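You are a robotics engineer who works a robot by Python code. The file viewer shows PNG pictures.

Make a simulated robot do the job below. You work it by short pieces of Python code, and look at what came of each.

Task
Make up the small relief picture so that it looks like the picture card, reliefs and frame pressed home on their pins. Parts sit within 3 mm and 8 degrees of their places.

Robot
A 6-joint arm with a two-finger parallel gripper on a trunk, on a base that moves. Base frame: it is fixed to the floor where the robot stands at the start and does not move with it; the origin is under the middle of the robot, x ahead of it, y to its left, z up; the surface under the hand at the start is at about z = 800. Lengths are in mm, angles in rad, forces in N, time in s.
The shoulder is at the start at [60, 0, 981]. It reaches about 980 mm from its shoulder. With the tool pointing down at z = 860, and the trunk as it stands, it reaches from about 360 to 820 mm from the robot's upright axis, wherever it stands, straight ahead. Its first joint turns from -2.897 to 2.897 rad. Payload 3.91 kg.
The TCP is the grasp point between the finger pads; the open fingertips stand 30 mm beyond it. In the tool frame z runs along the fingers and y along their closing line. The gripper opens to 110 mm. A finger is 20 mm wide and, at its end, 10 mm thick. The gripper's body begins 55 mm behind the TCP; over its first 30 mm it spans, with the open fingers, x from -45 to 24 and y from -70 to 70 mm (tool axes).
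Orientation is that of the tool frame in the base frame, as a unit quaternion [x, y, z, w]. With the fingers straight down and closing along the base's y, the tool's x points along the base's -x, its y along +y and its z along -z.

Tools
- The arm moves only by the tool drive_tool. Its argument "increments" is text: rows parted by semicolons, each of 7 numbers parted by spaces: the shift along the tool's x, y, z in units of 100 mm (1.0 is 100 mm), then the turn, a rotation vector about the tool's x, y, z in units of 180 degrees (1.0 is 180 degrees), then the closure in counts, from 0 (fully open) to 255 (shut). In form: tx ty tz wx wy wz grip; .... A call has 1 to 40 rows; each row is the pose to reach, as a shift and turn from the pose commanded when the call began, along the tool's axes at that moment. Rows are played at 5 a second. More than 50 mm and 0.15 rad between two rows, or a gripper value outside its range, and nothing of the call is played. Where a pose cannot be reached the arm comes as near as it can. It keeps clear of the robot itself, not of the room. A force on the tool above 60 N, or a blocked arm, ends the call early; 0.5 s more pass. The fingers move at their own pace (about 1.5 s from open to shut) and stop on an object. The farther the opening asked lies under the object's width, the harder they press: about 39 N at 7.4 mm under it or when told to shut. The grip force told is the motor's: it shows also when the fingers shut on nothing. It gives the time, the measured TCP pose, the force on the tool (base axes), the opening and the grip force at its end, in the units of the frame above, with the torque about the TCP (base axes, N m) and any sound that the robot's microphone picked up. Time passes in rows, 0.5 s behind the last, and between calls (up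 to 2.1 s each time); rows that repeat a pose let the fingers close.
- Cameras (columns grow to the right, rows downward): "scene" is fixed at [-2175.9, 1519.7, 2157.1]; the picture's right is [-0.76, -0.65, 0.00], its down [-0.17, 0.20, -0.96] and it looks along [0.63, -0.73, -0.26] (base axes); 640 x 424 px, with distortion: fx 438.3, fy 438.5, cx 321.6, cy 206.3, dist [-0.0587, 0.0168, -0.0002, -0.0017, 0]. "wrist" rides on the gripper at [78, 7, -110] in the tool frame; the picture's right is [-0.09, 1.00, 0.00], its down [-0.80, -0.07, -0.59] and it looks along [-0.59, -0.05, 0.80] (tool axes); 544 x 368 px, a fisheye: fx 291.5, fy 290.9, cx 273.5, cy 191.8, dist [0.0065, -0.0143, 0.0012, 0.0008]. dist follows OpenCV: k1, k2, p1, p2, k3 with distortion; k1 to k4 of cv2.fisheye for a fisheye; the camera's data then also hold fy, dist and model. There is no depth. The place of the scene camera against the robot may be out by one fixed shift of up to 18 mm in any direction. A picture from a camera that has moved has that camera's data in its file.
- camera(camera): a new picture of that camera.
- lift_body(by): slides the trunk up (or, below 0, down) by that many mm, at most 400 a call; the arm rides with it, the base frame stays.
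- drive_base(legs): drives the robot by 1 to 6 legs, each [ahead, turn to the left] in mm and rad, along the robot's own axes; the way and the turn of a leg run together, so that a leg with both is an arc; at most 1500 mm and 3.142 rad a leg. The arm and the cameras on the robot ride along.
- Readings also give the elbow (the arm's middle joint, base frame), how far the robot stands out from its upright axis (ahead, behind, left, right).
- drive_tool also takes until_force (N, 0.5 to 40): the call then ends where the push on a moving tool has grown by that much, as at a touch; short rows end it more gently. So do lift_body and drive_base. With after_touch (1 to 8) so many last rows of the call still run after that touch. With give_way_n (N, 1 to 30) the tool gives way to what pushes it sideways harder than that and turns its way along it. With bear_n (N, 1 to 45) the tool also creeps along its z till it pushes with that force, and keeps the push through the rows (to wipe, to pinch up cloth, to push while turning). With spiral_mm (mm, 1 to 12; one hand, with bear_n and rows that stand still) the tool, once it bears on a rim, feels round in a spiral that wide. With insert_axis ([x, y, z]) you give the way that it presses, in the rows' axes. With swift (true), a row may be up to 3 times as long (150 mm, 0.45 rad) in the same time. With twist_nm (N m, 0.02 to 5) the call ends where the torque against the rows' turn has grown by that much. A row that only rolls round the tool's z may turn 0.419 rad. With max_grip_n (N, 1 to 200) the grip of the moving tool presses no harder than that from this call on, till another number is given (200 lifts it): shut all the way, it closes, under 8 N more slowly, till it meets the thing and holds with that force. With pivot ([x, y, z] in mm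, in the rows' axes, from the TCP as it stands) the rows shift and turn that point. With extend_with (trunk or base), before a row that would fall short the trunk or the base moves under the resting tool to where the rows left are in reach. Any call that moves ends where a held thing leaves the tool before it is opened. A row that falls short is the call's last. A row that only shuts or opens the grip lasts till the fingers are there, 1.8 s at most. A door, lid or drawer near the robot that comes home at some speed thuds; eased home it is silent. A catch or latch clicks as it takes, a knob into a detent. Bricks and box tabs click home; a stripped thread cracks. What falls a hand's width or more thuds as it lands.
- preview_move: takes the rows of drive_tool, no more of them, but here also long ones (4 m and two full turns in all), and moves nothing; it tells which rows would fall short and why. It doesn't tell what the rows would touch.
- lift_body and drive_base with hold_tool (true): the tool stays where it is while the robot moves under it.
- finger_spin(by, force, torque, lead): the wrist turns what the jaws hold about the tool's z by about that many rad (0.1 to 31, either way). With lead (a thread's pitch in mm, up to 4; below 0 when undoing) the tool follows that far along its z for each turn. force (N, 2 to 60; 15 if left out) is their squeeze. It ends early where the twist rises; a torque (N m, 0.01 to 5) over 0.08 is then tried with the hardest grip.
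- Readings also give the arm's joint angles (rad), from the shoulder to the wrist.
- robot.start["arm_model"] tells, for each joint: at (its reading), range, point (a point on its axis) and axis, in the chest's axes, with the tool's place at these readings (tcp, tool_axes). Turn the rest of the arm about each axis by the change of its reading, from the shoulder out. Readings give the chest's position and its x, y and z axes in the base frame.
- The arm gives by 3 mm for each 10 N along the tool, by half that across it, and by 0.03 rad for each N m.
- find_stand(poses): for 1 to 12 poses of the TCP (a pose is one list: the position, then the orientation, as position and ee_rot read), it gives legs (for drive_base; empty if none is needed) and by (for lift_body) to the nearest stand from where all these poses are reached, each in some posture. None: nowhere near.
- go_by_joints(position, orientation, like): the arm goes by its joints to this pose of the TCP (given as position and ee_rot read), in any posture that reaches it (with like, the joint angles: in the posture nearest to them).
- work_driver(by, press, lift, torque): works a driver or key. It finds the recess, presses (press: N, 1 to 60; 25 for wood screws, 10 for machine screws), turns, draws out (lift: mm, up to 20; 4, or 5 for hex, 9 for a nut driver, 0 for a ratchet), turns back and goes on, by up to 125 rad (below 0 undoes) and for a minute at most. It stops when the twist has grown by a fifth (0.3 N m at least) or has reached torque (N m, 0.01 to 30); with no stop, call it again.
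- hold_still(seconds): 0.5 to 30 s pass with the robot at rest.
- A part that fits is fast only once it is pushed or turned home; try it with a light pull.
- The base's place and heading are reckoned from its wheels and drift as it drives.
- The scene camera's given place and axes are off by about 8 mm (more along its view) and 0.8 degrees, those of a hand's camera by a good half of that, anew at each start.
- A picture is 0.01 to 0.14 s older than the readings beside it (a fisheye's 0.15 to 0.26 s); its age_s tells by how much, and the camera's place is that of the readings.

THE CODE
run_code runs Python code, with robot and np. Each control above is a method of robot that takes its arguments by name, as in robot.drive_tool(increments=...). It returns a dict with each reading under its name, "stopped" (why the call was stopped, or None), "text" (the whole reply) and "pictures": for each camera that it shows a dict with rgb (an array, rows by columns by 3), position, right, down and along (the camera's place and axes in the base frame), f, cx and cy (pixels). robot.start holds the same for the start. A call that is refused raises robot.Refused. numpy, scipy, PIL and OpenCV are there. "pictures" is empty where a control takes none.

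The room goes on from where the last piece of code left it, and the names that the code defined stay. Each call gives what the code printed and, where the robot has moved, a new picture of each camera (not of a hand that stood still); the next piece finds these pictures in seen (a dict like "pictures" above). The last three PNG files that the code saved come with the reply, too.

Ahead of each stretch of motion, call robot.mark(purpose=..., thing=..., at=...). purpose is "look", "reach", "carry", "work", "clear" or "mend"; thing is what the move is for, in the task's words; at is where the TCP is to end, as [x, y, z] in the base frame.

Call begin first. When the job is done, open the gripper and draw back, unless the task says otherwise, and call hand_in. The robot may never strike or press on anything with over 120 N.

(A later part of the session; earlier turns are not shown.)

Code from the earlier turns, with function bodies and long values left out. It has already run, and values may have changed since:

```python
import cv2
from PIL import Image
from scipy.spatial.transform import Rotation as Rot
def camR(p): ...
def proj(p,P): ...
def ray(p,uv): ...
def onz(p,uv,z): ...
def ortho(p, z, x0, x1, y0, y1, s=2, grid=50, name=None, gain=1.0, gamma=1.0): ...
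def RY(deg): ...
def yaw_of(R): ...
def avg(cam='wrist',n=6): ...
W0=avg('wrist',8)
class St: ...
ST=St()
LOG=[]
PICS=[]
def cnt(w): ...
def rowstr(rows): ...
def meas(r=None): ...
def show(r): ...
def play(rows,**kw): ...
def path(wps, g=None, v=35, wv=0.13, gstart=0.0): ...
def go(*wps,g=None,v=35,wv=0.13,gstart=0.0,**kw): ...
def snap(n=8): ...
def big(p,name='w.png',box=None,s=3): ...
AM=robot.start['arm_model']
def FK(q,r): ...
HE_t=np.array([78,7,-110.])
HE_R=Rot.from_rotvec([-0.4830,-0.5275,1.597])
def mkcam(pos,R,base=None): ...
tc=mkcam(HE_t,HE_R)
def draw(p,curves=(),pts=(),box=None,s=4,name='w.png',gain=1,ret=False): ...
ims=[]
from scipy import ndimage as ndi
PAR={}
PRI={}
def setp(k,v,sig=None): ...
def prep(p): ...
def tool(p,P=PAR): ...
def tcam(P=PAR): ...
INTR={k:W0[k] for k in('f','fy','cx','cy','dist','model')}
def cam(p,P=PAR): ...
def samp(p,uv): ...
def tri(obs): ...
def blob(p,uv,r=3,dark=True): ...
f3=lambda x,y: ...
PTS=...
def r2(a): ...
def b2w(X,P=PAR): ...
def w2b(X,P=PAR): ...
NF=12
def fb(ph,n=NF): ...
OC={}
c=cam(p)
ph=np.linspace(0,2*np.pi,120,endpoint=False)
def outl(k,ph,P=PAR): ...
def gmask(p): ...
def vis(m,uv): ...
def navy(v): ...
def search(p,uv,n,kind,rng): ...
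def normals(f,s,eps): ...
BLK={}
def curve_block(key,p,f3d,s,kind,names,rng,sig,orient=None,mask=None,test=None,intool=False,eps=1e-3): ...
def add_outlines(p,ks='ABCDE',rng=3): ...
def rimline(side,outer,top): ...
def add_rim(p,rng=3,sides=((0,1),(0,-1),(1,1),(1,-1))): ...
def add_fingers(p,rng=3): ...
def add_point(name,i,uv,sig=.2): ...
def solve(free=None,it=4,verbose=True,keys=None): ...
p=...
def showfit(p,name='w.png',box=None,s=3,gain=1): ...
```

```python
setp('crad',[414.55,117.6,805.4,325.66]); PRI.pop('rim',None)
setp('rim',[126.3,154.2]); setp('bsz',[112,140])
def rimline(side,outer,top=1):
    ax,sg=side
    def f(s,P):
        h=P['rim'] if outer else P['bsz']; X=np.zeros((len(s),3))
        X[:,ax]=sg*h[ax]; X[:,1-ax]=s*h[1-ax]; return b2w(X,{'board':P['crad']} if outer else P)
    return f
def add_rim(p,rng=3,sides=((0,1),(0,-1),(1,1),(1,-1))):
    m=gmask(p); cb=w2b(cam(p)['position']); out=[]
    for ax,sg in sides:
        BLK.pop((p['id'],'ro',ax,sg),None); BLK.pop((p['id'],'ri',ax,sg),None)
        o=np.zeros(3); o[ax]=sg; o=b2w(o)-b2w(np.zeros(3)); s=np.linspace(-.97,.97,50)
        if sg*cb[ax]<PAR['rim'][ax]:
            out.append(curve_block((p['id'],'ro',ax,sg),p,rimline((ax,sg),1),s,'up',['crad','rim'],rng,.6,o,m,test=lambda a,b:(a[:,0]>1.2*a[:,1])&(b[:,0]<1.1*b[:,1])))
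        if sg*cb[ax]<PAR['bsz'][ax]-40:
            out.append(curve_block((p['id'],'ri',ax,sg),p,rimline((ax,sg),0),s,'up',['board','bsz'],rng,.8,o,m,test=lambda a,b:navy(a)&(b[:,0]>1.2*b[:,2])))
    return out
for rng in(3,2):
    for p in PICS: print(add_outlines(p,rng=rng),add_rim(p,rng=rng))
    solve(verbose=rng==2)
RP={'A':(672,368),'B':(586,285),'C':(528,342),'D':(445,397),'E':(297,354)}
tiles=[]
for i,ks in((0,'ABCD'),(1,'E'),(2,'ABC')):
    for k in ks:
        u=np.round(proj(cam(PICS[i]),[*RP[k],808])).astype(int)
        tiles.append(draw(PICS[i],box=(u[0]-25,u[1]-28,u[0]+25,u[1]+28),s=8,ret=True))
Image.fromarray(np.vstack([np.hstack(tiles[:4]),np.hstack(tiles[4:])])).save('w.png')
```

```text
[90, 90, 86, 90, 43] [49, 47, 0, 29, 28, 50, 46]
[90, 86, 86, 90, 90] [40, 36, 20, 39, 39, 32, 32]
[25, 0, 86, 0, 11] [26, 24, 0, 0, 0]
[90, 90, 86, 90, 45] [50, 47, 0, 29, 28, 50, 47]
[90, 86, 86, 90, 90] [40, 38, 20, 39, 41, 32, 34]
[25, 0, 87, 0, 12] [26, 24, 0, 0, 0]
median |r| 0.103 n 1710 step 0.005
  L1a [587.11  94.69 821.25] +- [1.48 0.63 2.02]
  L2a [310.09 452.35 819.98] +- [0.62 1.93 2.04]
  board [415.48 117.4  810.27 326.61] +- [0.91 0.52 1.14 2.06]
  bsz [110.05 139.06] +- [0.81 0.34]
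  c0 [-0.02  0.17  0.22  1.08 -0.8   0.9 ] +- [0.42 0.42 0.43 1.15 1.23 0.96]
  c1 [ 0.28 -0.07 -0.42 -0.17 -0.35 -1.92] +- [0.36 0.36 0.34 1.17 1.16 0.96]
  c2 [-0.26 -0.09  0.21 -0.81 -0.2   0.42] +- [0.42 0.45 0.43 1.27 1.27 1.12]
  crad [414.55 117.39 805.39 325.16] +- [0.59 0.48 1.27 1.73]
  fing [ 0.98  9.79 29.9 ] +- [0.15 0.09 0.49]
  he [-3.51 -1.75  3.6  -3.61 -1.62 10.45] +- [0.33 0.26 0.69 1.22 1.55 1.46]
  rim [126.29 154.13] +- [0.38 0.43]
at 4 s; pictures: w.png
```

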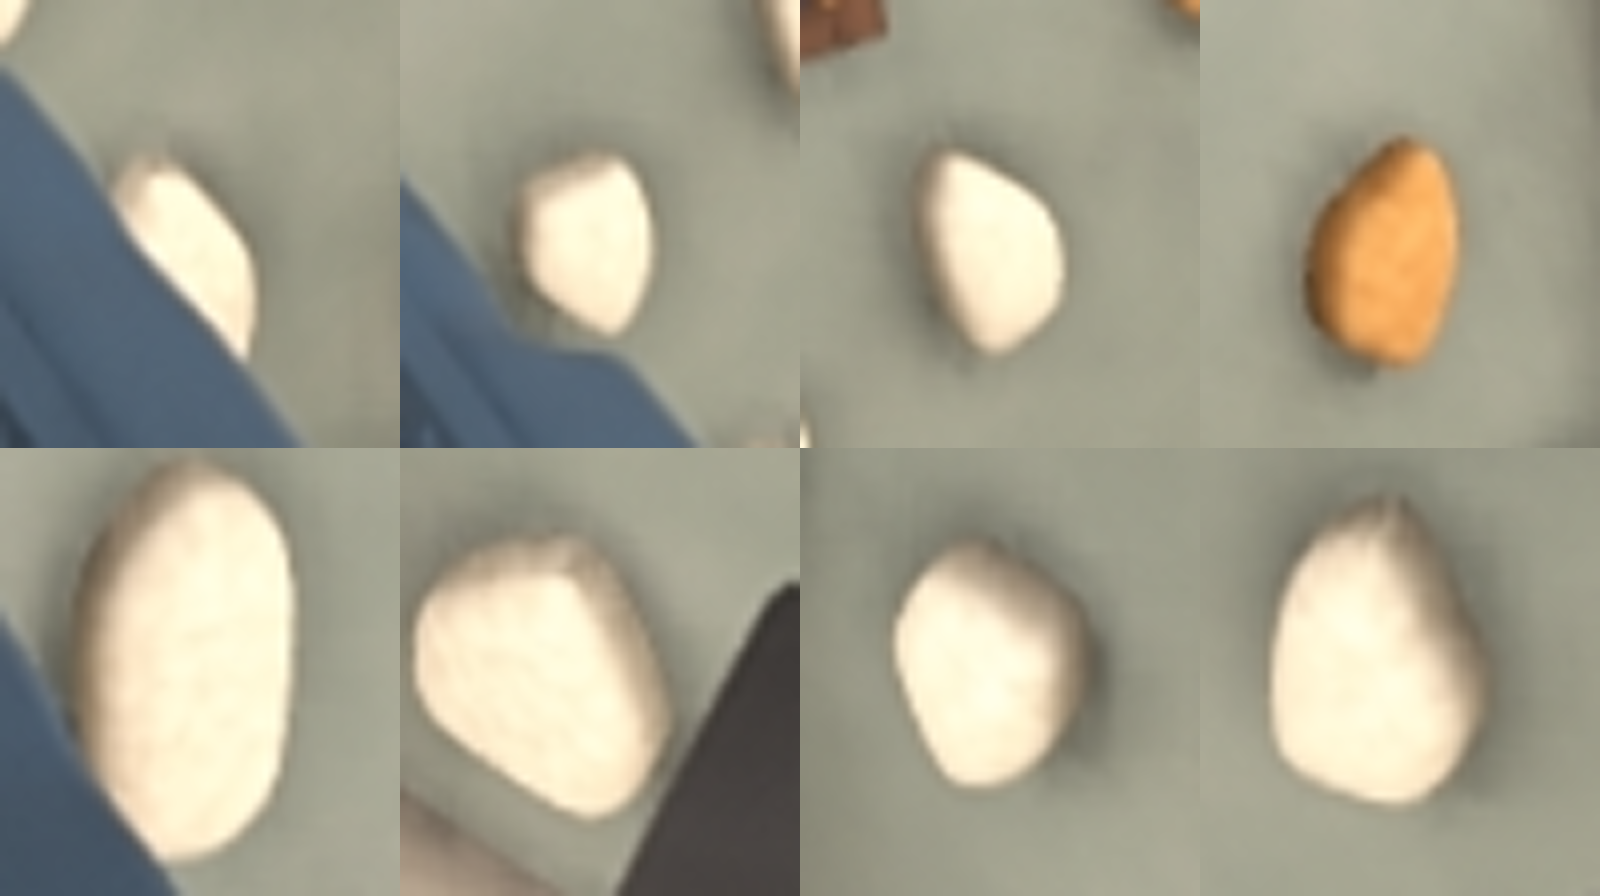

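```python
setp('zt',[800.3],[2])
# table seam and edge as lines on the table plane
def tline(name):
    def f(s,P):
        a=P[name][1]*1e-3; n=np.array([np.cos(a),np.sin(a)]); d=np.array([-n[1],n[0]])
        return np.c_[n*P[name][0]+s[:,None]*d,0*s+P['zt'][0]]
    return f
def initline(name,p,uvs):
    X=onz(cam(p),uvs,PAR['zt'][0])[:,:2]; d=X[1]-X[0]; d/=np.linalg.norm(d); n=np.array([d[1],-d[0]])
    if n@X[0]<0: n=-n
    setp(name,[n@X[0],np.arctan2(n[1],n[0])*1e3]); print(name,PAR[name],X@[-n[1],n[0]])
initline('seamL',PICS[2],[f3(1280,643),f3(1485,479)]); initline('edge',PICS[2],[f3(1213,0),f3(1492,472)])
def add_table(p,rng=3):
    m=gmask(p)
    return [curve_block((p['id'],'seamL'),p,tline('seamL'),np.linspace(-800,-265,80),'valley',['seamL','zt'],rng,.6,mask=m,test=lambda a,b:(abs(a[:,0]-a[:,1])<12)&(abs(b[:,0]-b[:,1])<12)),
            curve_block((p['id'],'edge'),p,tline('edge'),np.linspace(-400,480,70),'up',['edge','zt'],rng,1.5,np.array([-1,0,0]),mask=m,test=lambda a,b:(abs(a[:,0]-a[:,1])<12)&(b[:,0]>200)) if cam(p)['position'][:2]@[.947,.32]>270 else 0]
for p in PICS: print(add_table(p))
solve(verbose=['zt','board','he','seamL','edge'])
PH=np.linspace(0,2*np.pi,120,endpoint=False); FB=fb(PH)
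def foot(k,P=PAR,d=None):
    X=(FB@P['o'+k])[:,None]*np.c_[np.cos(PH),np.sin(PH)]
    t=np.roll(X,-2,0)-np.roll(X,2,0); t/=np.linalg.norm(t,axis=1)[:,None]
    return X+(P['sh'+k][0] if d is None else d)*np.c_[t[:,1],-t[:,0]]
def body(k,P=PAR):
    d,hw,hd,e=P['sh'+k]; F=foot(k,P); t=np.linspace(0,np.pi/2*.97,10)
    rings=[np.c_[F,np.zeros(len(F))]]+[np.c_[F*np.cos(a)**(e/10),np.full(len(F),hw+hd*np.sin(a))] for a in t]
    return np.vstack(rings)
def ontable(k,P=PAR,X=None):
    x,y,a=P['t'+k]; X=body(k,P) if X is None else X
    return np.c_[X[:,:2]@r2(np.radians(a)).T+[x,y],X[:,2]+P['zt'][0]]
from scipy.spatial import ConvexHull
def hullpts(uv,n=90):
    h=uv[ConvexHull(uv).vertices]; h=np.vstack([h,h[:1]]); s=np.r_[0,np.cumsum(np.linalg.norm(np.diff(h,axis=0),axis=1))]
    n=int(min(n,s[-1]/1.5)); t=np.linspace(0,s[-1],n,endpoint=False); f=lambda t:np.c_[np.interp(t%s[-1],s,h[:,0]),np.interp(t%s[-1],s,h[:,1])]
    d=f(t+1)-f(t-1); d/=np.linalg.norm(d,axis=1)[:,None]; return f(t),np.c_[d[:,1],-d[:,0]]
def sil_search(p,uv,n,rng,orange=False):
    t=np.arange(-rng-4,rng+4.01,.1); V=samp(p,uv[:,None,:]+t[None,:,None]*n[:,None,:]); N=np.arange(len(uv)); inner=np.abs(t)<=rng
    ch=(V[...,0]-V[...,2]) if orange else (V[...,0]-.7*V[...,1]-.3*V[...,2])
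    sc=-ndi.gaussian_filter1d(ch,10,axis=1,order=1)*10; ic=np.argmax(np.where(inner,sc,-1e9),1)
    L=V@[.3,.59,.11]; sl=-ndi.gaussian_filter1d(L,4,axis=1,order=1)*10
    if orange: sl=np.abs(sl)
    il=np.argmax(np.where(inner,sl,-1e9),1)
    good=(sl[N,il]>(14 if orange else 24))&((np.abs(il-ic)<14)|(sl[N,il]>45))
    i=np.where(good,il,ic); ok=(np.abs(t[i])<rng-.15)&(good|(sc[N,ic]>2))
    a=V[N,i-25]; b=V[N,i+35]
    ok&=(a[:,0]>a[:,1]*1.01)&(b[:,0]<b[:,1]*1.09+3)&(b[:,0]<215)
    return uv+t[i][:,None]*n,ok,good
def sil_block(key,p,k,X3,names,rng=3,intool=False,mask=None,sig=.4):
    getc=(lambda P:tcam(P)) if intool else (lambda P:cam(p,P))
    uv,n=hullpts(proj(getc(PAR),X3(PAR)),120); mask=gmask(p) if mask is None else mask
    ok=vis(mask,uv)&vis(mask,uv+2*n); uv=uv[ok]; n=n[ok]; BLK.pop(key,None)
    if len(uv)<4: return 0
    m,ok,good=sil_search(p,uv,n,rng,k=='D'); m=m[ok];n=n[ok]; w=np.where(good[ok],1,.5)
    if len(m)<4: return 0
    BLK[key]=dict(f=lambda P:w*((proj(getc(P),X3(P))@n.T).max(0)-(m*n).sum(1)),names=['he']+([] if intool else ['c%d'%p['id']])+names,sig=sig,m=m,pic=p['id'])
    return len(m)
def add_rel(p,k,rng=3): return sil_block((p['id'],'t'+k),p,k,lambda P:ontable(k,P),['t'+k,'sh'+k,'zt'],rng)
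for k in 'ABCDE': setp('sh'+k,[0,7,7,7],[1.5,3,3,3])
def showrel(k,ids,name='w.png',s=8,h=50):
    tiles=[]
    for i in ids:
        uv=proj(cam(PICS[i]),ontable(k)); u=np.round(uv.mean(0)).astype(int); hp=hullpts(uv)[0]; u=np.clip(u,h,[544-h,368-h])
        tiles.append(draw(PICS[i],[np.vstack([hp,hp[:1]])][:1],BLK.get((i,'t'+k),{}).get('m',[]),box=(u[0]-h,u[1]-h,u[0]+h,u[1]+h),s=s,ret=True))
    Image.fromarray(np.hstack(tiles)).save(name)
for a0 in (10,190):
    setp('tE',[297,354,a0]); setp('shE',[0,7,7,7],[1.5,3,3,3])
    for rng in(6,4,2.5,2.5):
        ns=[add_rel(PICS[i],'E',rng) for i in(1,2)]; solve(['tE','shE'],verbose=False)
    r=np.concatenate([BLK[(i,'tE')]['f'](PAR) for i in(1,2)]); print(a0,ns,PAR['tE'],PAR['shE'],r.std(),np.median(abs(r)))
    showrel('E',(1,2),'e%d.png'%a0,h=52)
```

```text
seamL [ 431.07496862 1900.96533549] [-372.42424367 -267.12314929]
edge [260.20863925 323.46724497] [229.11110551 432.43742143]
[0, 14]
[18, 33]
[14, 20]
median |r| 0.102 n 1809 step 0.001
  board [415.36 117.41 810.55 326.68] +- [0.88 0.52 1.04 2.05]
  edge [261.02 326.23] +- [0.74 2.09]
  he [-3.49 -1.76  3.52 -3.67 -1.51 10.4 ] +- [0.33 0.26 0.67 1.22 1.54 1.46]
  seamL [ 432.07 1898.56] +- [3.46 8.74]
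  zt [799.86] +- [1.66]
10 [42, 120] [296.97857458 347.67042176   9.39856533] [ 0.41080694 11.52088292  3.02518448  8.20348729] 0.22769260137265496 0.1911859401485394
190 [42, 120] [302.43851154 358.61545264 189.31352554] [0.90921258 5.34953261 9.58242639 1.36639442] 0.6377293247708461 0.45702755530552963
at 4 s; pictures: e10.png, e190.png
```

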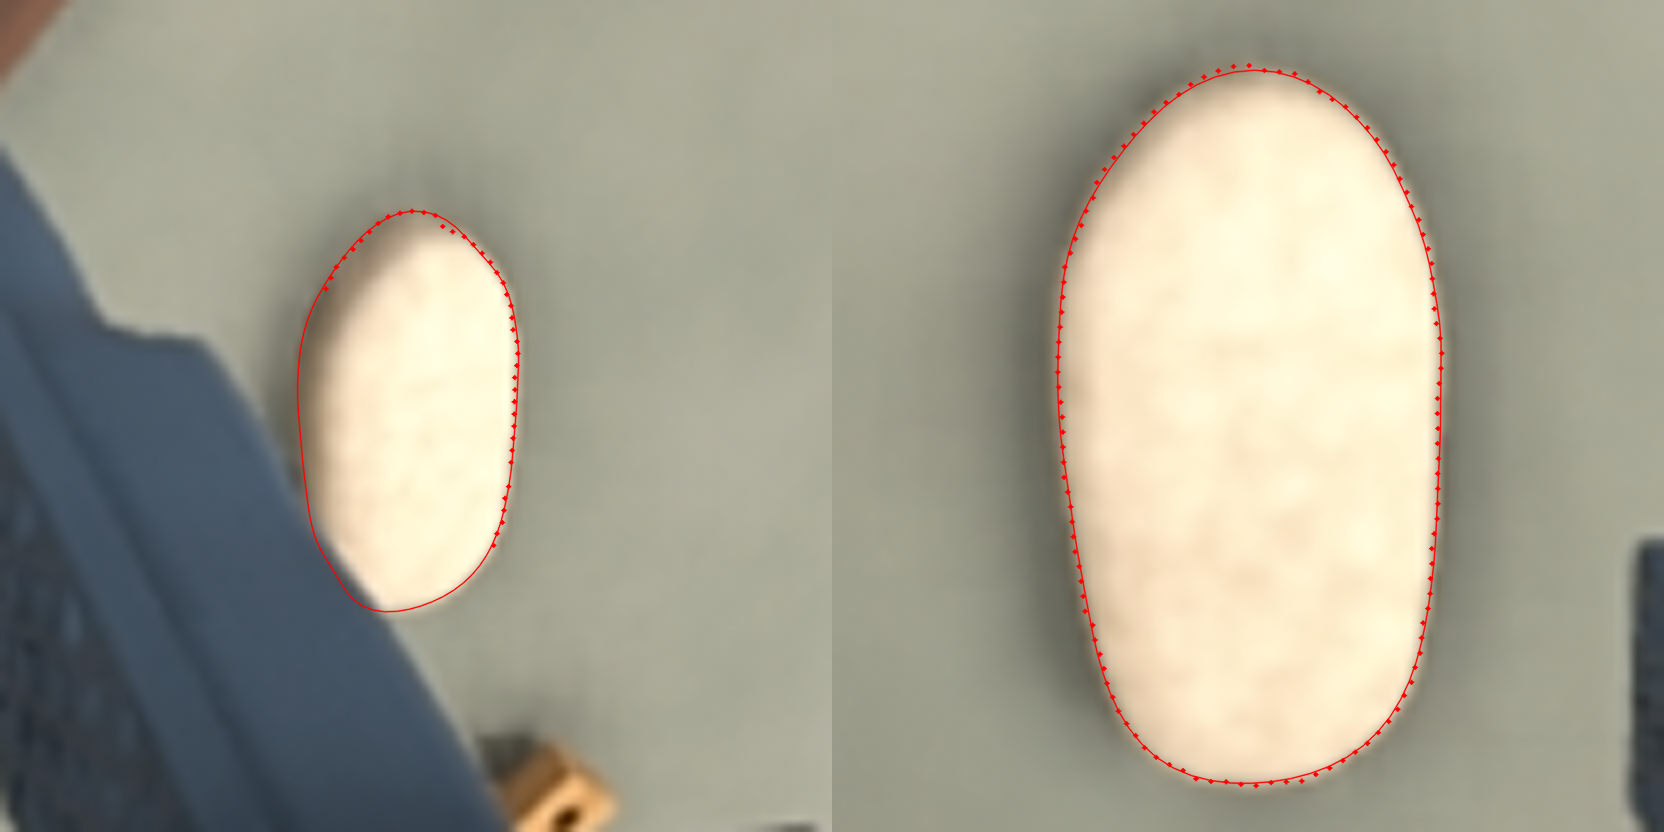

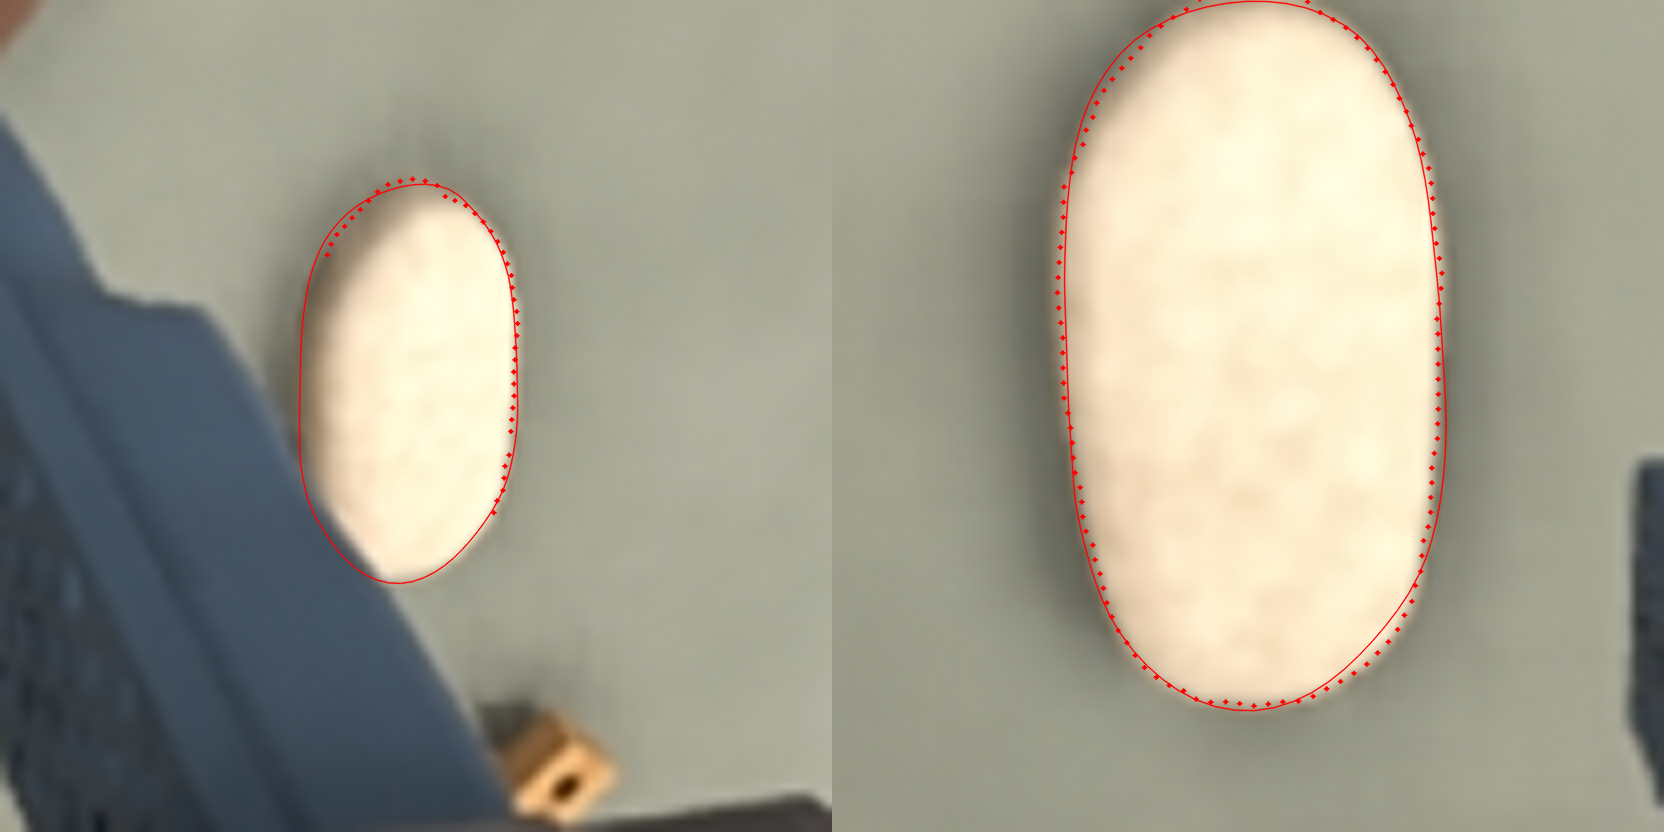

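```python
setp('tE',[297,348,9.4]); setp('shE',[0,9,6,7],[1.5,3,3,3])
init={'A':(665,358,0),'B':(585,284,18.7-138),'C':(527,338,18.7+92),'D':(445,392,18.7-90)}
vw={'A':(0,2),'B':(0,2),'C':(0,2),'D':(0,),'E':(1,2)}
for k in 'ABCDE':
    res=[]
    for da in ((0,60,120,180,240,300) if k!='E' else (0,)):
        if k!='E': setp('t'+k,np.array(init[k])+[0,0,da]); setp('sh'+k,[0.3,10,5,7],[.7,2,2,3])
        for rng in(6,4,2.5,2.5):
            ns=[add_rel(PICS[i],k,rng) for i in vw[k]]; solve(['t'+k]+(['sh'+k] if rng<3 else []),verbose=False,it=3)
        r=np.concatenate([BLK[(i,'t'+k)]['f'](PAR) for i in vw[k] if (i,'t'+k) in BLK]); res.append((np.sqrt((r**2).mean())*(100/len(r))**.5,PAR['t'+k].copy(),PAR['sh'+k].copy()))
    res.sort(key=lambda a:a[0]); print(k,[(round(a[0],2),round(a[1][2])) for a in res],res[0][1:])
    PAR['t'+k],PAR['sh'+k]=res[0][1:]; [add_rel(PICS[i],k,2.5) for i in vw[k]]
solve(verbose=['zt','board','he','tE','shE','shA','shB','shC','shD'])
def widths(k):
    F=foot(k); out=[]
    for a in np.arange(0,180,1.):
        d=np.array([np.cos(np.radians(a)),np.sin(np.radians(a))]); n=np.array([-d[1],d[0]]); y=F@n; x=F@d
        w1=np.exp((y-y.max())/.15); w2=np.exp((y.min()-y)/.15)
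        out.append((a,y.max()-y.min(),(y.max()+y.min())/2,(x*w1).sum()/w1.sum(),(x*w2).sum()/w2.sum()))
    return np.array(out)
for k in 'ABCDE':
    w=widths(k); i=np.argmin(w[:,1]); print(k,'len',w[:,1].max().round(1)); print(np.round(w[[(i+j)%180 for j in(-6,-3,0,3,6)]],1))
def bortho(p,z=0,x0=-130,x1=130,y0=-160,y1=160,s=5,name=None,curves=(),gain=1):
    xs=x1-np.arange(int((x1-x0)*s))/s; ys=y1-np.arange(int((y1-y0)*s))/s
    X,Y=np.meshgrid(xs,ys,indexing='ij'); uv=proj(cam(p),b2w(np.stack([X,Y,np.full_like(X,z)],-1))).astype(np.float32)
    im=np.clip(cv2.remap(p['f32'],uv[...,0],uv[...,1],cv2.INTER_CUBIC)*gain,0,255).astype(np.uint8)
    for c in curves: cv2.polylines(im,[np.round(np.c_[(y1-c[:,1])*s,(x1-c[:,0])*s]*16).astype(np.int32)],False,(255,0,0),1,cv2.LINE_AA,4)
    if name: Image.fromarray(im).save(name)
    return im
bortho(PICS[1],name='o1.png',gain=1.3)
draw(PICS[2],box=(10,0,150,175),s=8,gain=1.5)
```

```text
Traceback (most recent call last):
  File "code13", line 11, in <module>
    r=np.concatenate([BLK[(i,'t'+k)]['f'](PAR) for i in vw[k] if (i,'t'+k) in BLK]); res.append((np.sqrt((r**2).mean())*(100/len(r))**.5,PAR['t'+k].copy(),PAR['sh'+k].copy()))
ValueError: need at least one array to concatenate
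at 4 s; pictures: none, as the robot has not moved
```

```python
print(k,da,ns)
for k in 'ABCDE':
    res=[]
    for da in ((0,60,120,180,240,300) if k!='E' else (0,)):
        if k!='E': setp('t'+k,np.array(init[k])+[0,0,da]); setp('sh'+k,[0.3,10,5,7],[.7,2,2,3])
        for rng in(6,4,2.5,2.5):
            ns=[add_rel(PICS[i],k,rng) for i in vw[k]]
            if sum(ns)<10: break
            solve(['t'+k]+(['sh'+k] if rng<3 else []),verbose=False,it=3)
        if sum(ns)<10: continue
        r=np.concatenate([BLK[(i,'t'+k)]['f'](PAR) for i in vw[k] if (i,'t'+k) in BLK]); res.append((np.sqrt((r**2).mean())*(100/len(r))**.5,PAR['t'+k].copy(),PAR['sh'+k].copy()))
    res.sort(key=lambda a:a[0]); print(k,[(round(float(a[0]),2),round(a[1][2])) for a in res],res[0][1:])
    PAR['t'+k],PAR['sh'+k]=res[0][1:]; [add_rel(PICS[i],k,2.5) for i in vw[k]]
solve(verbose=['zt','board','he','tE','shE','shA','shB','shC','shD'])
def widths(k):
    F=foot(k); out=[]
    for a in np.arange(0,180,1.):
        d=np.array([np.cos(np.radians(a)),np.sin(np.radians(a))]); n=np.array([-d[1],d[0]]); y=F@n; x=F@d
        w1=np.exp((y-y.max())/.15); w2=np.exp((y.min()-y)/.15)
        out.append((a,y.max()-y.min(),(y.max()+y.min())/2,(x*w1).sum()/w1.sum(),(x*w2).sum()/w2.sum()))
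    return np.array(out)
for k in 'ABCDE':
    w=widths(k); i=np.argmin(w[:,1]); print(k,'len',w[:,1].max().round(1)); print(np.round(w[[(i+j)%180 for j in(-6,-3,0,3,6)]],1))
def bortho(p,z=0,x0=-130,x1=130,y0=-160,y1=160,s=5,name=None,curves=(),gain=1):
    xs=x1-np.arange(int((x1-x0)*s))/s; ys=y1-np.arange(int((y1-y0)*s))/s
    X,Y=np.meshgrid(xs,ys,indexing='ij'); uv=proj(cam(p),b2w(np.stack([X,Y,np.full_like(X,z)],-1))).astype(np.float32)
    im=np.clip(cv2.remap(p['f32'],uv[...,0],uv[...,1],cv2.INTER_CUBIC)*gain,0,255).astype(np.uint8)
    for c in curves: cv2.polylines(im,[np.round(np.c_[(y1-c[:,1])*s,(x1-c[:,0])*s]*16).astype(np.int32)],False,(255,0,0),1,cv2.LINE_AA,4)
    if name: Image.fromarray(im).save(name)
    return im
bortho(PICS[1],name='o1.png',gain=1.3)
draw(PICS[2],box=(10,0,150,175),s=8,gain=1.5)
```

```text
A 180 [0, 0]
A [(0.16, -10), (0.2, 351), (0.57, 119)] (array([693.44181336, 358.35587289,  -9.64969577]), array([ 0.48071075, 10.60516654,  5.3646696 ,  6.90587951]))
B [(0.17, 236), (0.18, -125), (0.79, 27), (0.87, 85), (0.92, 61), (1.03, -46)] (array([588.82802746, 285.0266382 , 235.67079334]), array([0.16652879, 9.84395647, 5.79546718, 6.29960014]))
C [(0.18, 116), (0.2, 117), (0.77, 273), (0.78, 292), (0.9, 307), (2.01, 382)] (array([539.77669924, 339.09699484, 115.86478358]), array([ 0.1159153 , 10.66632833,  4.96189035,  6.97601657]))
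D [(0.39, 278), (0.46, -82), (0.9, 124), (0.95, -70), (1.17, 66), (1.21, 124)] (array([447.43395222, 397.04652331, 277.8025828 ]), array([-0.1103143 , 10.27119141,  6.15691175,  5.75639284]))
E [(0.19, 9)] (array([296.93666846, 347.6082821 ,   9.34501693]), array([ 0.40202005, 11.60887059,  6.4823478 ,  7.81418056]))
median |r| 0.104 n 2240 step 2.651
  board [415.09 117.17 811.   326.07] +- [0.87 0.51 0.95 1.98]
  he [-3.48 -1.58  3.45 -2.86 -1.19 11.15] +- [0.32 0.24 0.65 1.12 1.52 1.4 ]
  shA [ 0.56 10.53  5.58  6.66] +- [0.61 0.88 1.81 2.84]
  shB [0.21 9.73 5.97 6.16] +- [0.18 0.83 1.56 2.64]
  shC [ 0.12 10.36  5.4   6.36] +- [0.14 0.7  1.38 2.61]
  shD [-0.15 10.32  6.22  5.73] +- [0.29 1.19 1.71 2.76]
  shE [ 0.4  11.55  4.73  7.83] +- [0.09 0.74 2.27 2.54]
  tE [296.98 347.17   9.37] +- [0.46 0.64 0.18]
  zt [800.47] +- [1.01]
A len 80.2
[[24.  55.5  3.7 10.2  5.4]
 [27.  55.2  3.4  9.5  6.1]
 [30.  55.1  3.   8.6  8.2]
 [33.  55.2  2.5  7.5 10.7]
 [36.  55.4  2.   6.2 12.4]]
B len 42.3
[[134.   31.9  -4.1   3.3  -2.4]
 [137.   31.5  -4.1   2.   -2. ]
 [140.   31.3  -4.1   0.   -1.1]
 [143.   31.4  -4.   -1.4  -0.1]
 [146.   31.6  -4.   -2.2   0.4]]
C len 49.6
[[ 94.   31.4  -3.4   7.5   3.3]
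 [ 97.   31.3  -3.6   5.1   3.6]
 [100.   31.2  -3.9   1.2   3.5]
 [103.   31.5  -3.9  -4.    3.3]
 [106.   32.   -3.8  -6.6   2.9]]
D len 50.1
[[72.  35.  -1.6  9.   6.5]
 [75.  34.9 -2.   7.6  6.5]
 [78.  34.8 -2.4  4.9  6.4]
 [81.  35.1 -2.6  2.7  6.3]
 [84.  35.3 -2.8  1.9  6.4]]
E len 76.4
[[49.  40.  -0.1 18.2 -4.8]
 [52.  38.9 -0.4 13.5 -2.9]
 [55.  38.4 -0.6 -0.  -0.7]
 [58.  38.7 -0.4 -5.6  3.2]
 [61.  39.5 -0.5 -7.1 14. ]]
at 4 s; pictures: o1.png, w.png
```

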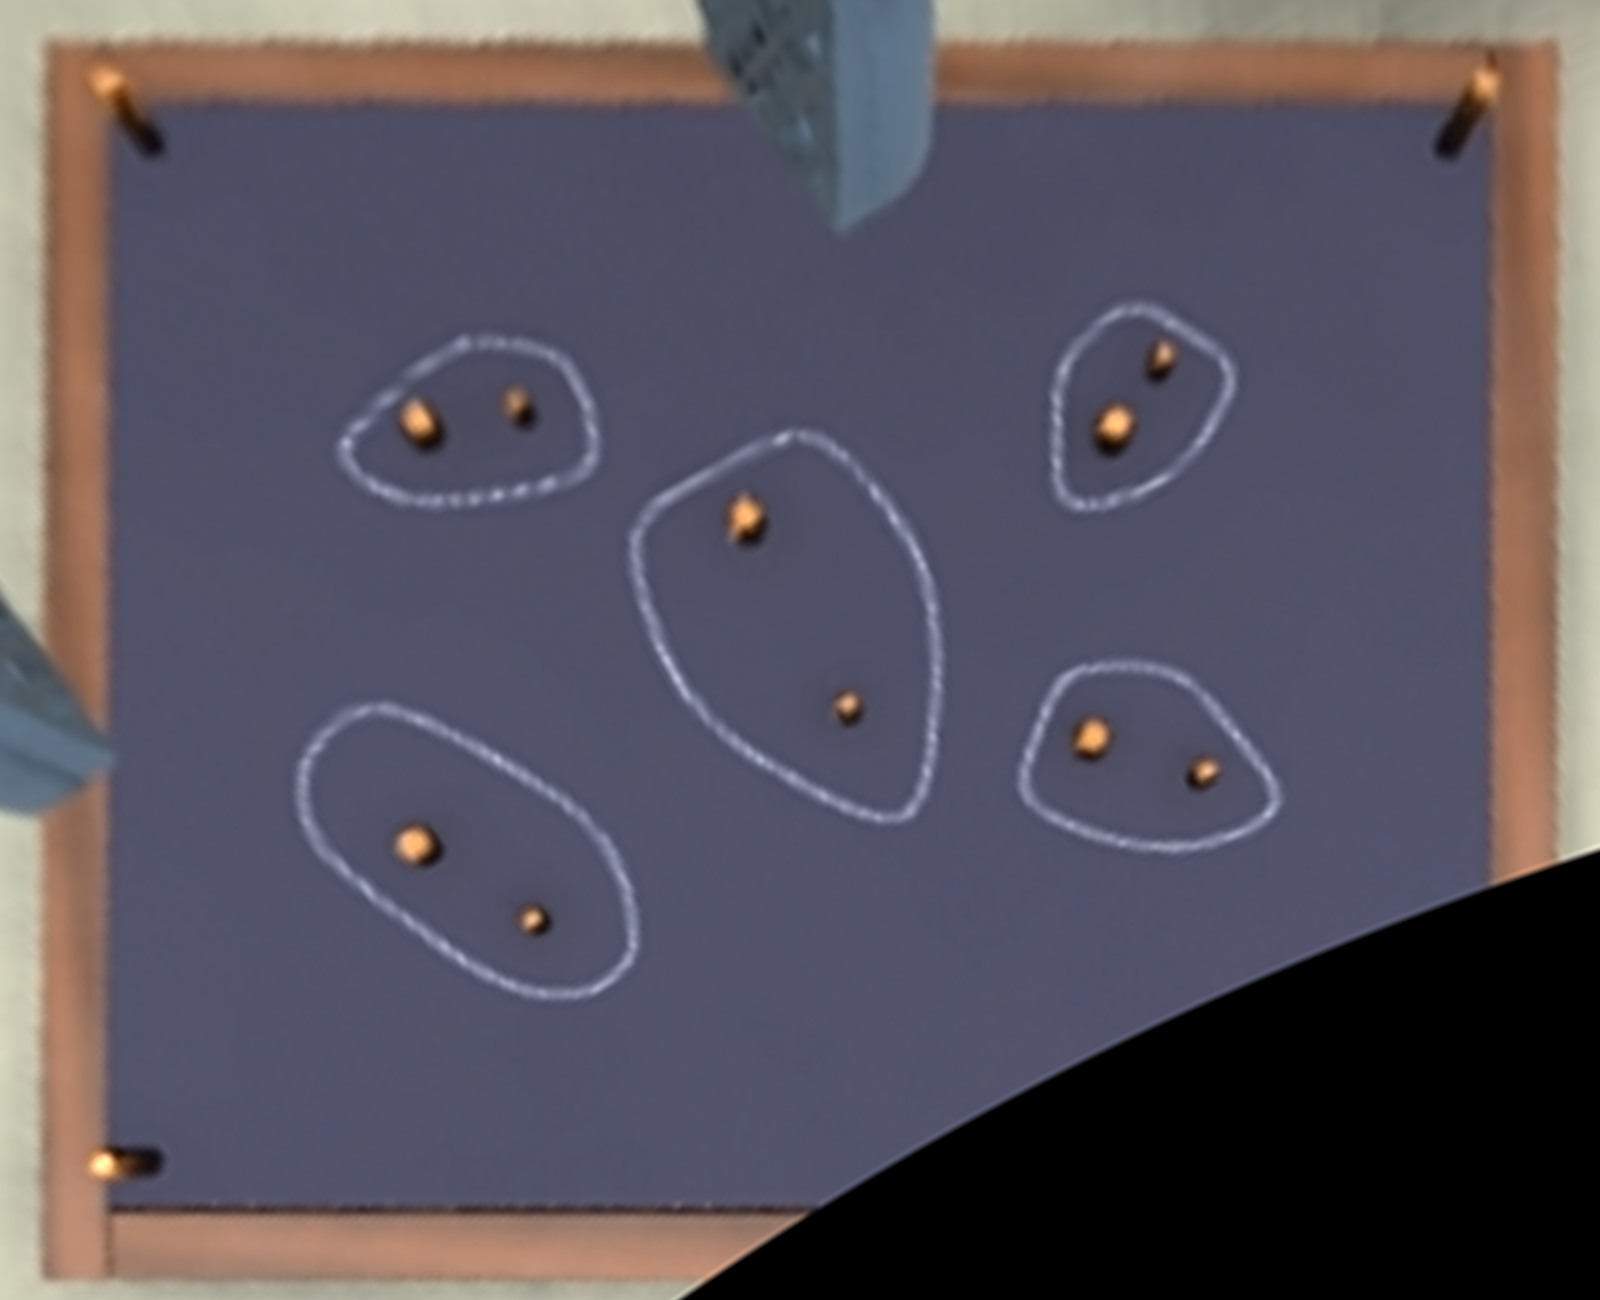

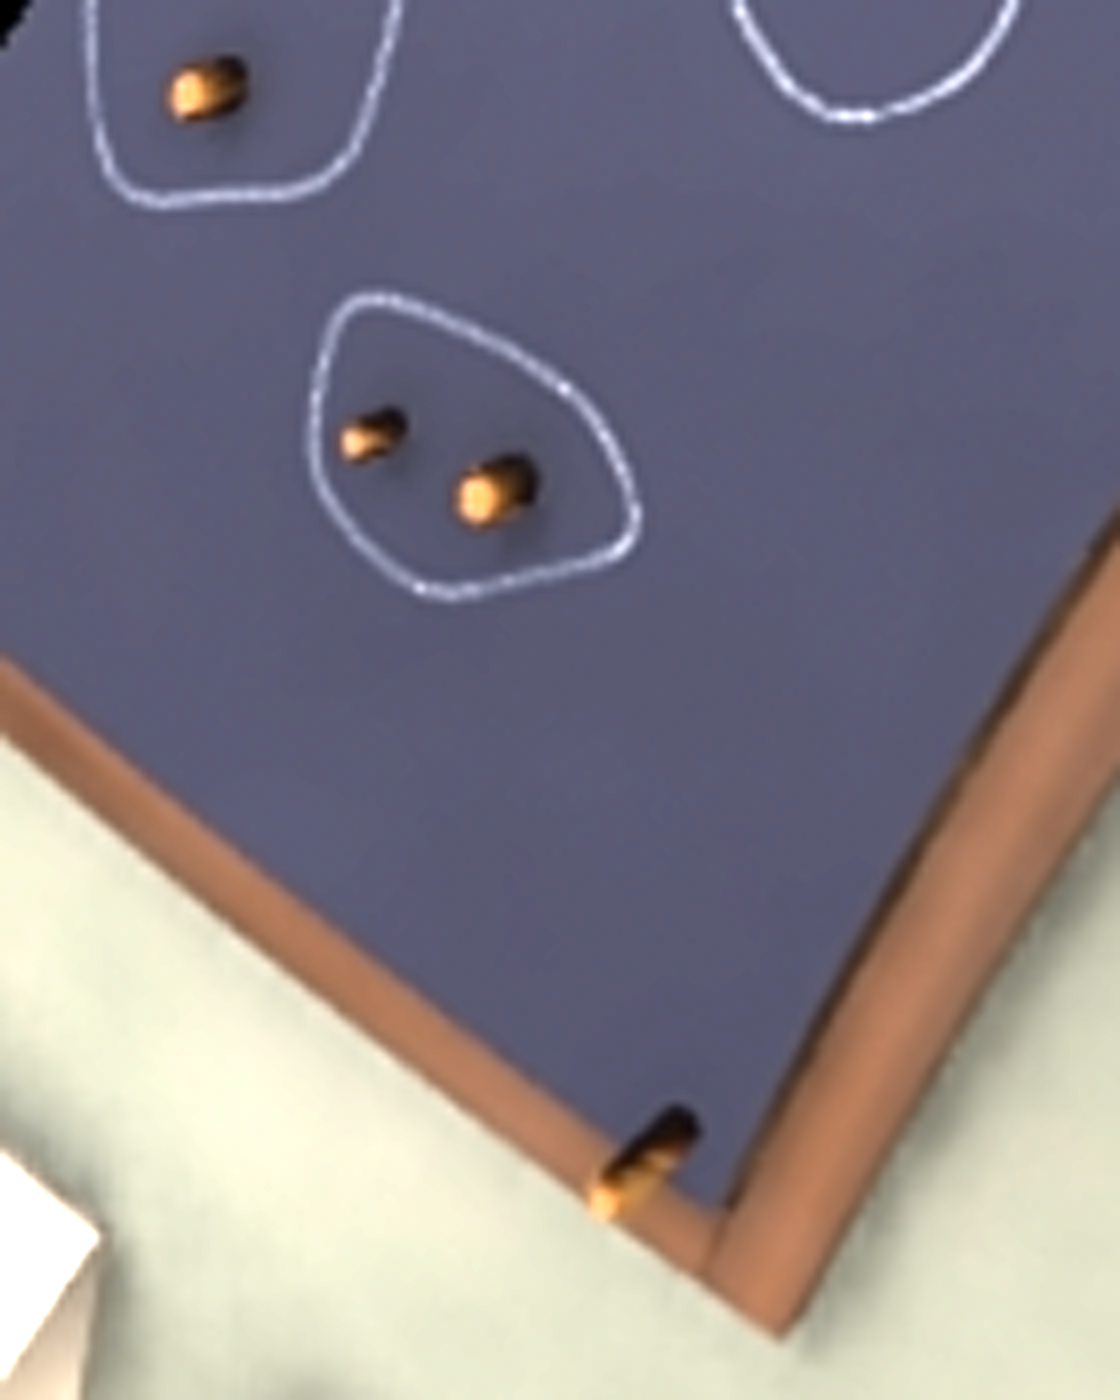

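```python
for p in PICS: t,R=tool(p); print(np.round(t,2),round(yaw_of(R),2),np.round(R.apply([0,0,1]),4))
GR={'A':(30,8.4,3.0),'B':(141,-0.6,-4.1),'C':(98,3.6,-3.7),'D':(76.5,6.4,-2.2),'E':(55,-0.3,-0.6)}
def grasp_local(k):
    a,x,y=GR[k]; return r2(np.radians(a))@[x,y],a
def grasp_pose(k):
    g,a=grasp_local(k); x,y,t=PAR['t'+k]; return r2(np.radians(t))@g+[x,y],(a+t+180)%360-180
g,a=grasp_pose('E'); print(g,a)
robot.mark(purpose='reach',thing='oval white relief',at=[float(g[0]),float(g[1]),833])
go((g[0]-.3,g[1]-1,848,a),g=cnt(54),v=30)
def look(n=8):
    p=snap(n); prep(p); return p
p=look(); 
for rng in (4,2.5):
    print(add_fingers(p),add_outlines(p,rng=rng),add_rim(p,rng),add_table(p,rng),add_rel(p,'E',rng)); solve(['c3'],verbose=False)
solve(verbose=['zt','board','he','tE','shE','c3','fing'])
t,R=tool(p); print(np.round(t,2),round(yaw_of(R),2),np.round(R.apply([0,0,1]),4),'cmd',ST.p,'want',grasp_pose('E'))
draw(p,pts=np.vstack([b['m'] for b in BLK.values() if b['pic']==p['id']]),s=3)
```

```text
[ 428.68   23.12 1142.45] 0.01 [ 0.0003  0.0003 -1.    ]
[ 375.4   130.83 1019.9 ] 54.86 [-0.0029 -0.0024 -1.    ]
[304.84 330.6  925.1 ] 66.92 [ 0.0044 -0.0039 -1.    ]
[297.38970701 346.63690878] 64.37040698255777
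t 5.8 pos [296.5 346.4 847.3] yaw 64.33 tilt [-0.0045 -0.0004] F [-0.4, -0.7, 0.1] T [-0.01, 0.01, 0.03] w 53.9 gf 0.0 stop None chest [-0.7, -0.1, 981.2]
    {"joints allow a turn about the tool's z of": [3.142, -2.793]}
pic 3
[10, 20, 4, 10, 20, 4] [0, 0, 14, 0, 15] [10, 7, 0, 0, 0] [8, 15] 120
[10, 20, 4, 10, 20, 4] [0, 0, 14, 0, 14] [10, 6, 0, 0, 0] [8, 14] 120
median |r| 0.110 n 2494 step 2.066
  board [414.95 117.1  811.14 326.78] +- [0.83 0.45 0.78 1.84]
  c3 [ 0.35  0.19  0.2   0.58  0.69 -0.59] +- [0.34 0.34 0.34 1.17 1.08 0.96]
  fing [ 0.95  9.8  29.91] +- [0.1  0.08 0.48]
  he [-3.69 -1.67  3.6  -3.11 -0.48 10.7 ] +- [0.26 0.2  0.6  0.96 1.38 1.23]
  shE [ 0.38 11.31  5.04  6.57] +- [0.07 0.4  1.66 2.59]
  tE [296.75 346.85   9.51] +- [0.34 0.46 0.12]
  zt [800.38] +- [0.84]
[297.36 346.19 848.05] 64.34 [-0.0045 -0.0002 -1.    ] cmd [297.08970701 345.63690878 848.        ] want (array([297.16021825, 346.31922047]), np.float64(64.51190333508043))
at 6 s; pictures: scene, wrist, w.png
```

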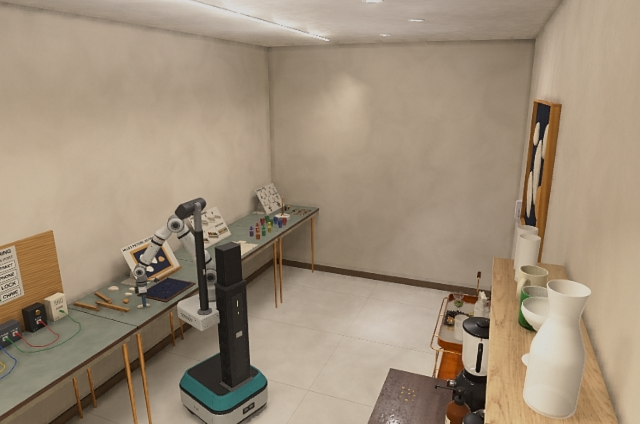

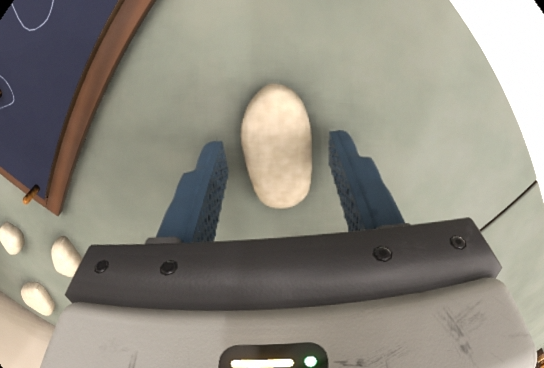

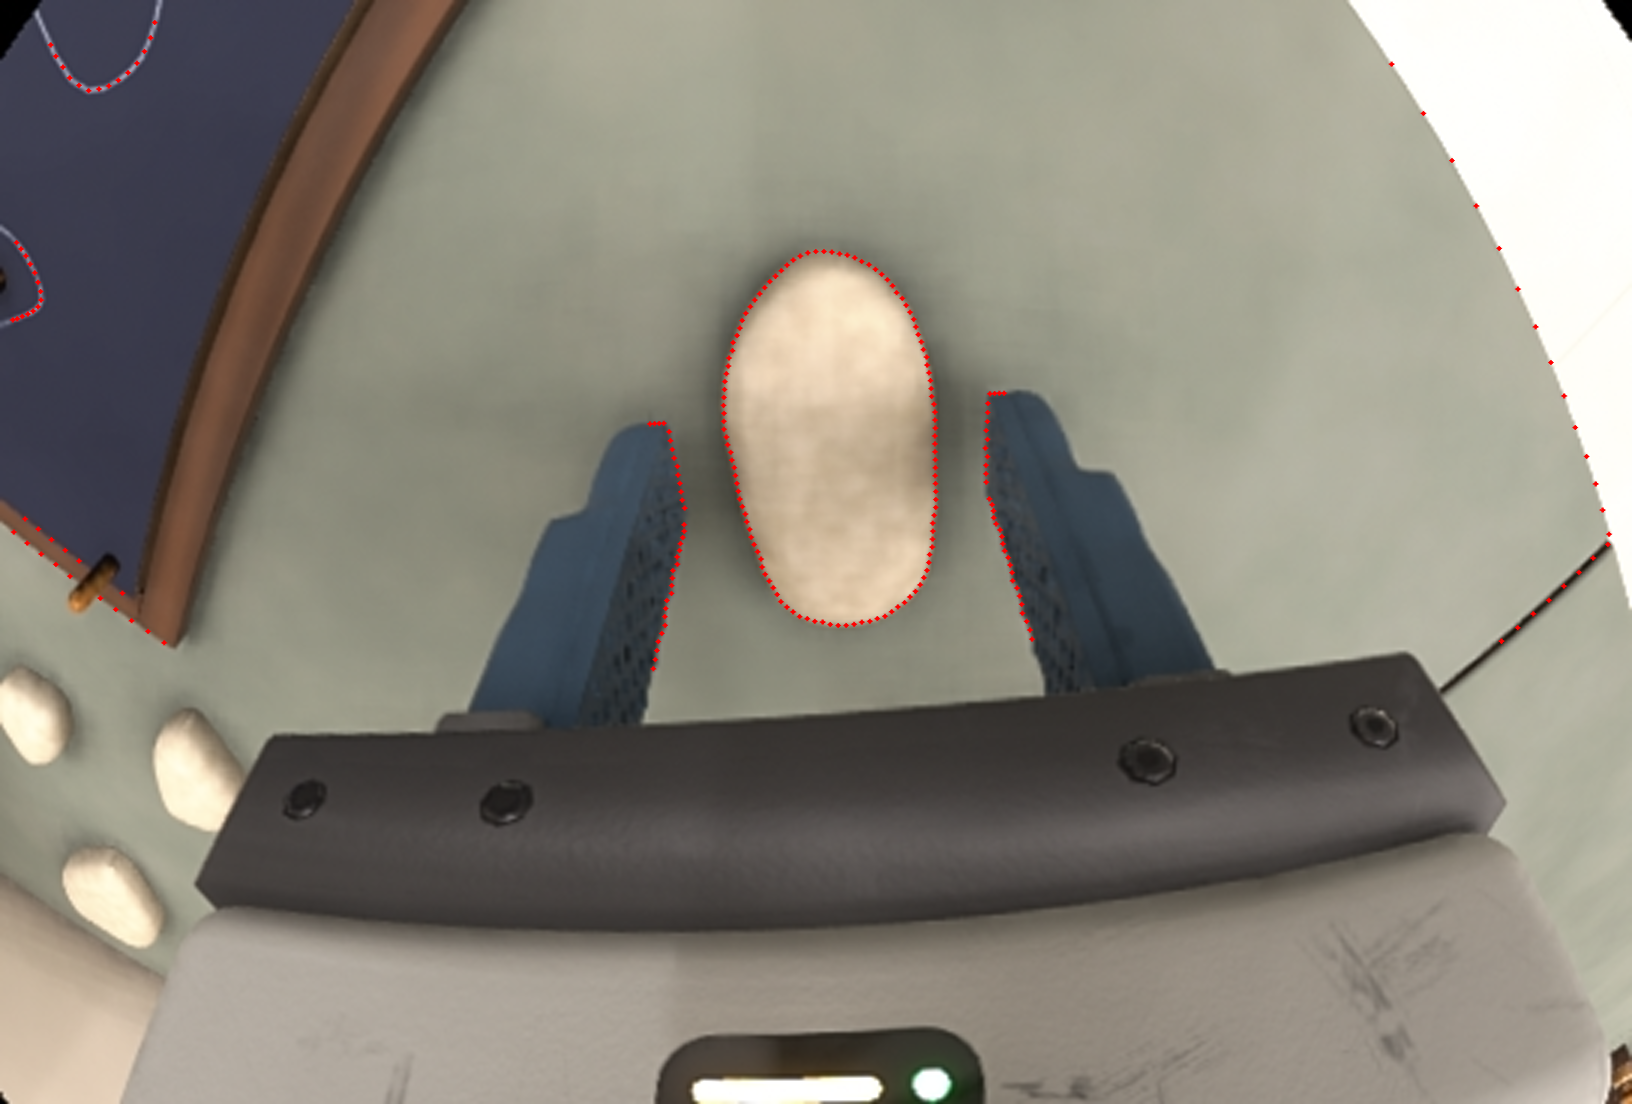

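```python
rows=path([(296.9,345.8,833,64.5)],v=10)
rows.append((rows[-1][0],rows[-1][1],255))
play(rows)
p=look(); big(p,box=(150,60,400,240),s=6)
```

```text
t 7.6 pos [296.8 345.3 832.4] yaw 64.27 tilt [-0.0034 -0.0021] F [-0.5, 0.0, 0.8] T [0.0, 0.0, 0.02] w 37.9 gf 38.7 stop None chest [-0.8, -0.3, 981.2]
    {"joints allow a turn about the tool's z of": [3.142, -2.793]}
pic 4
at 8 s; pictures: scene, wrist, w.png
```

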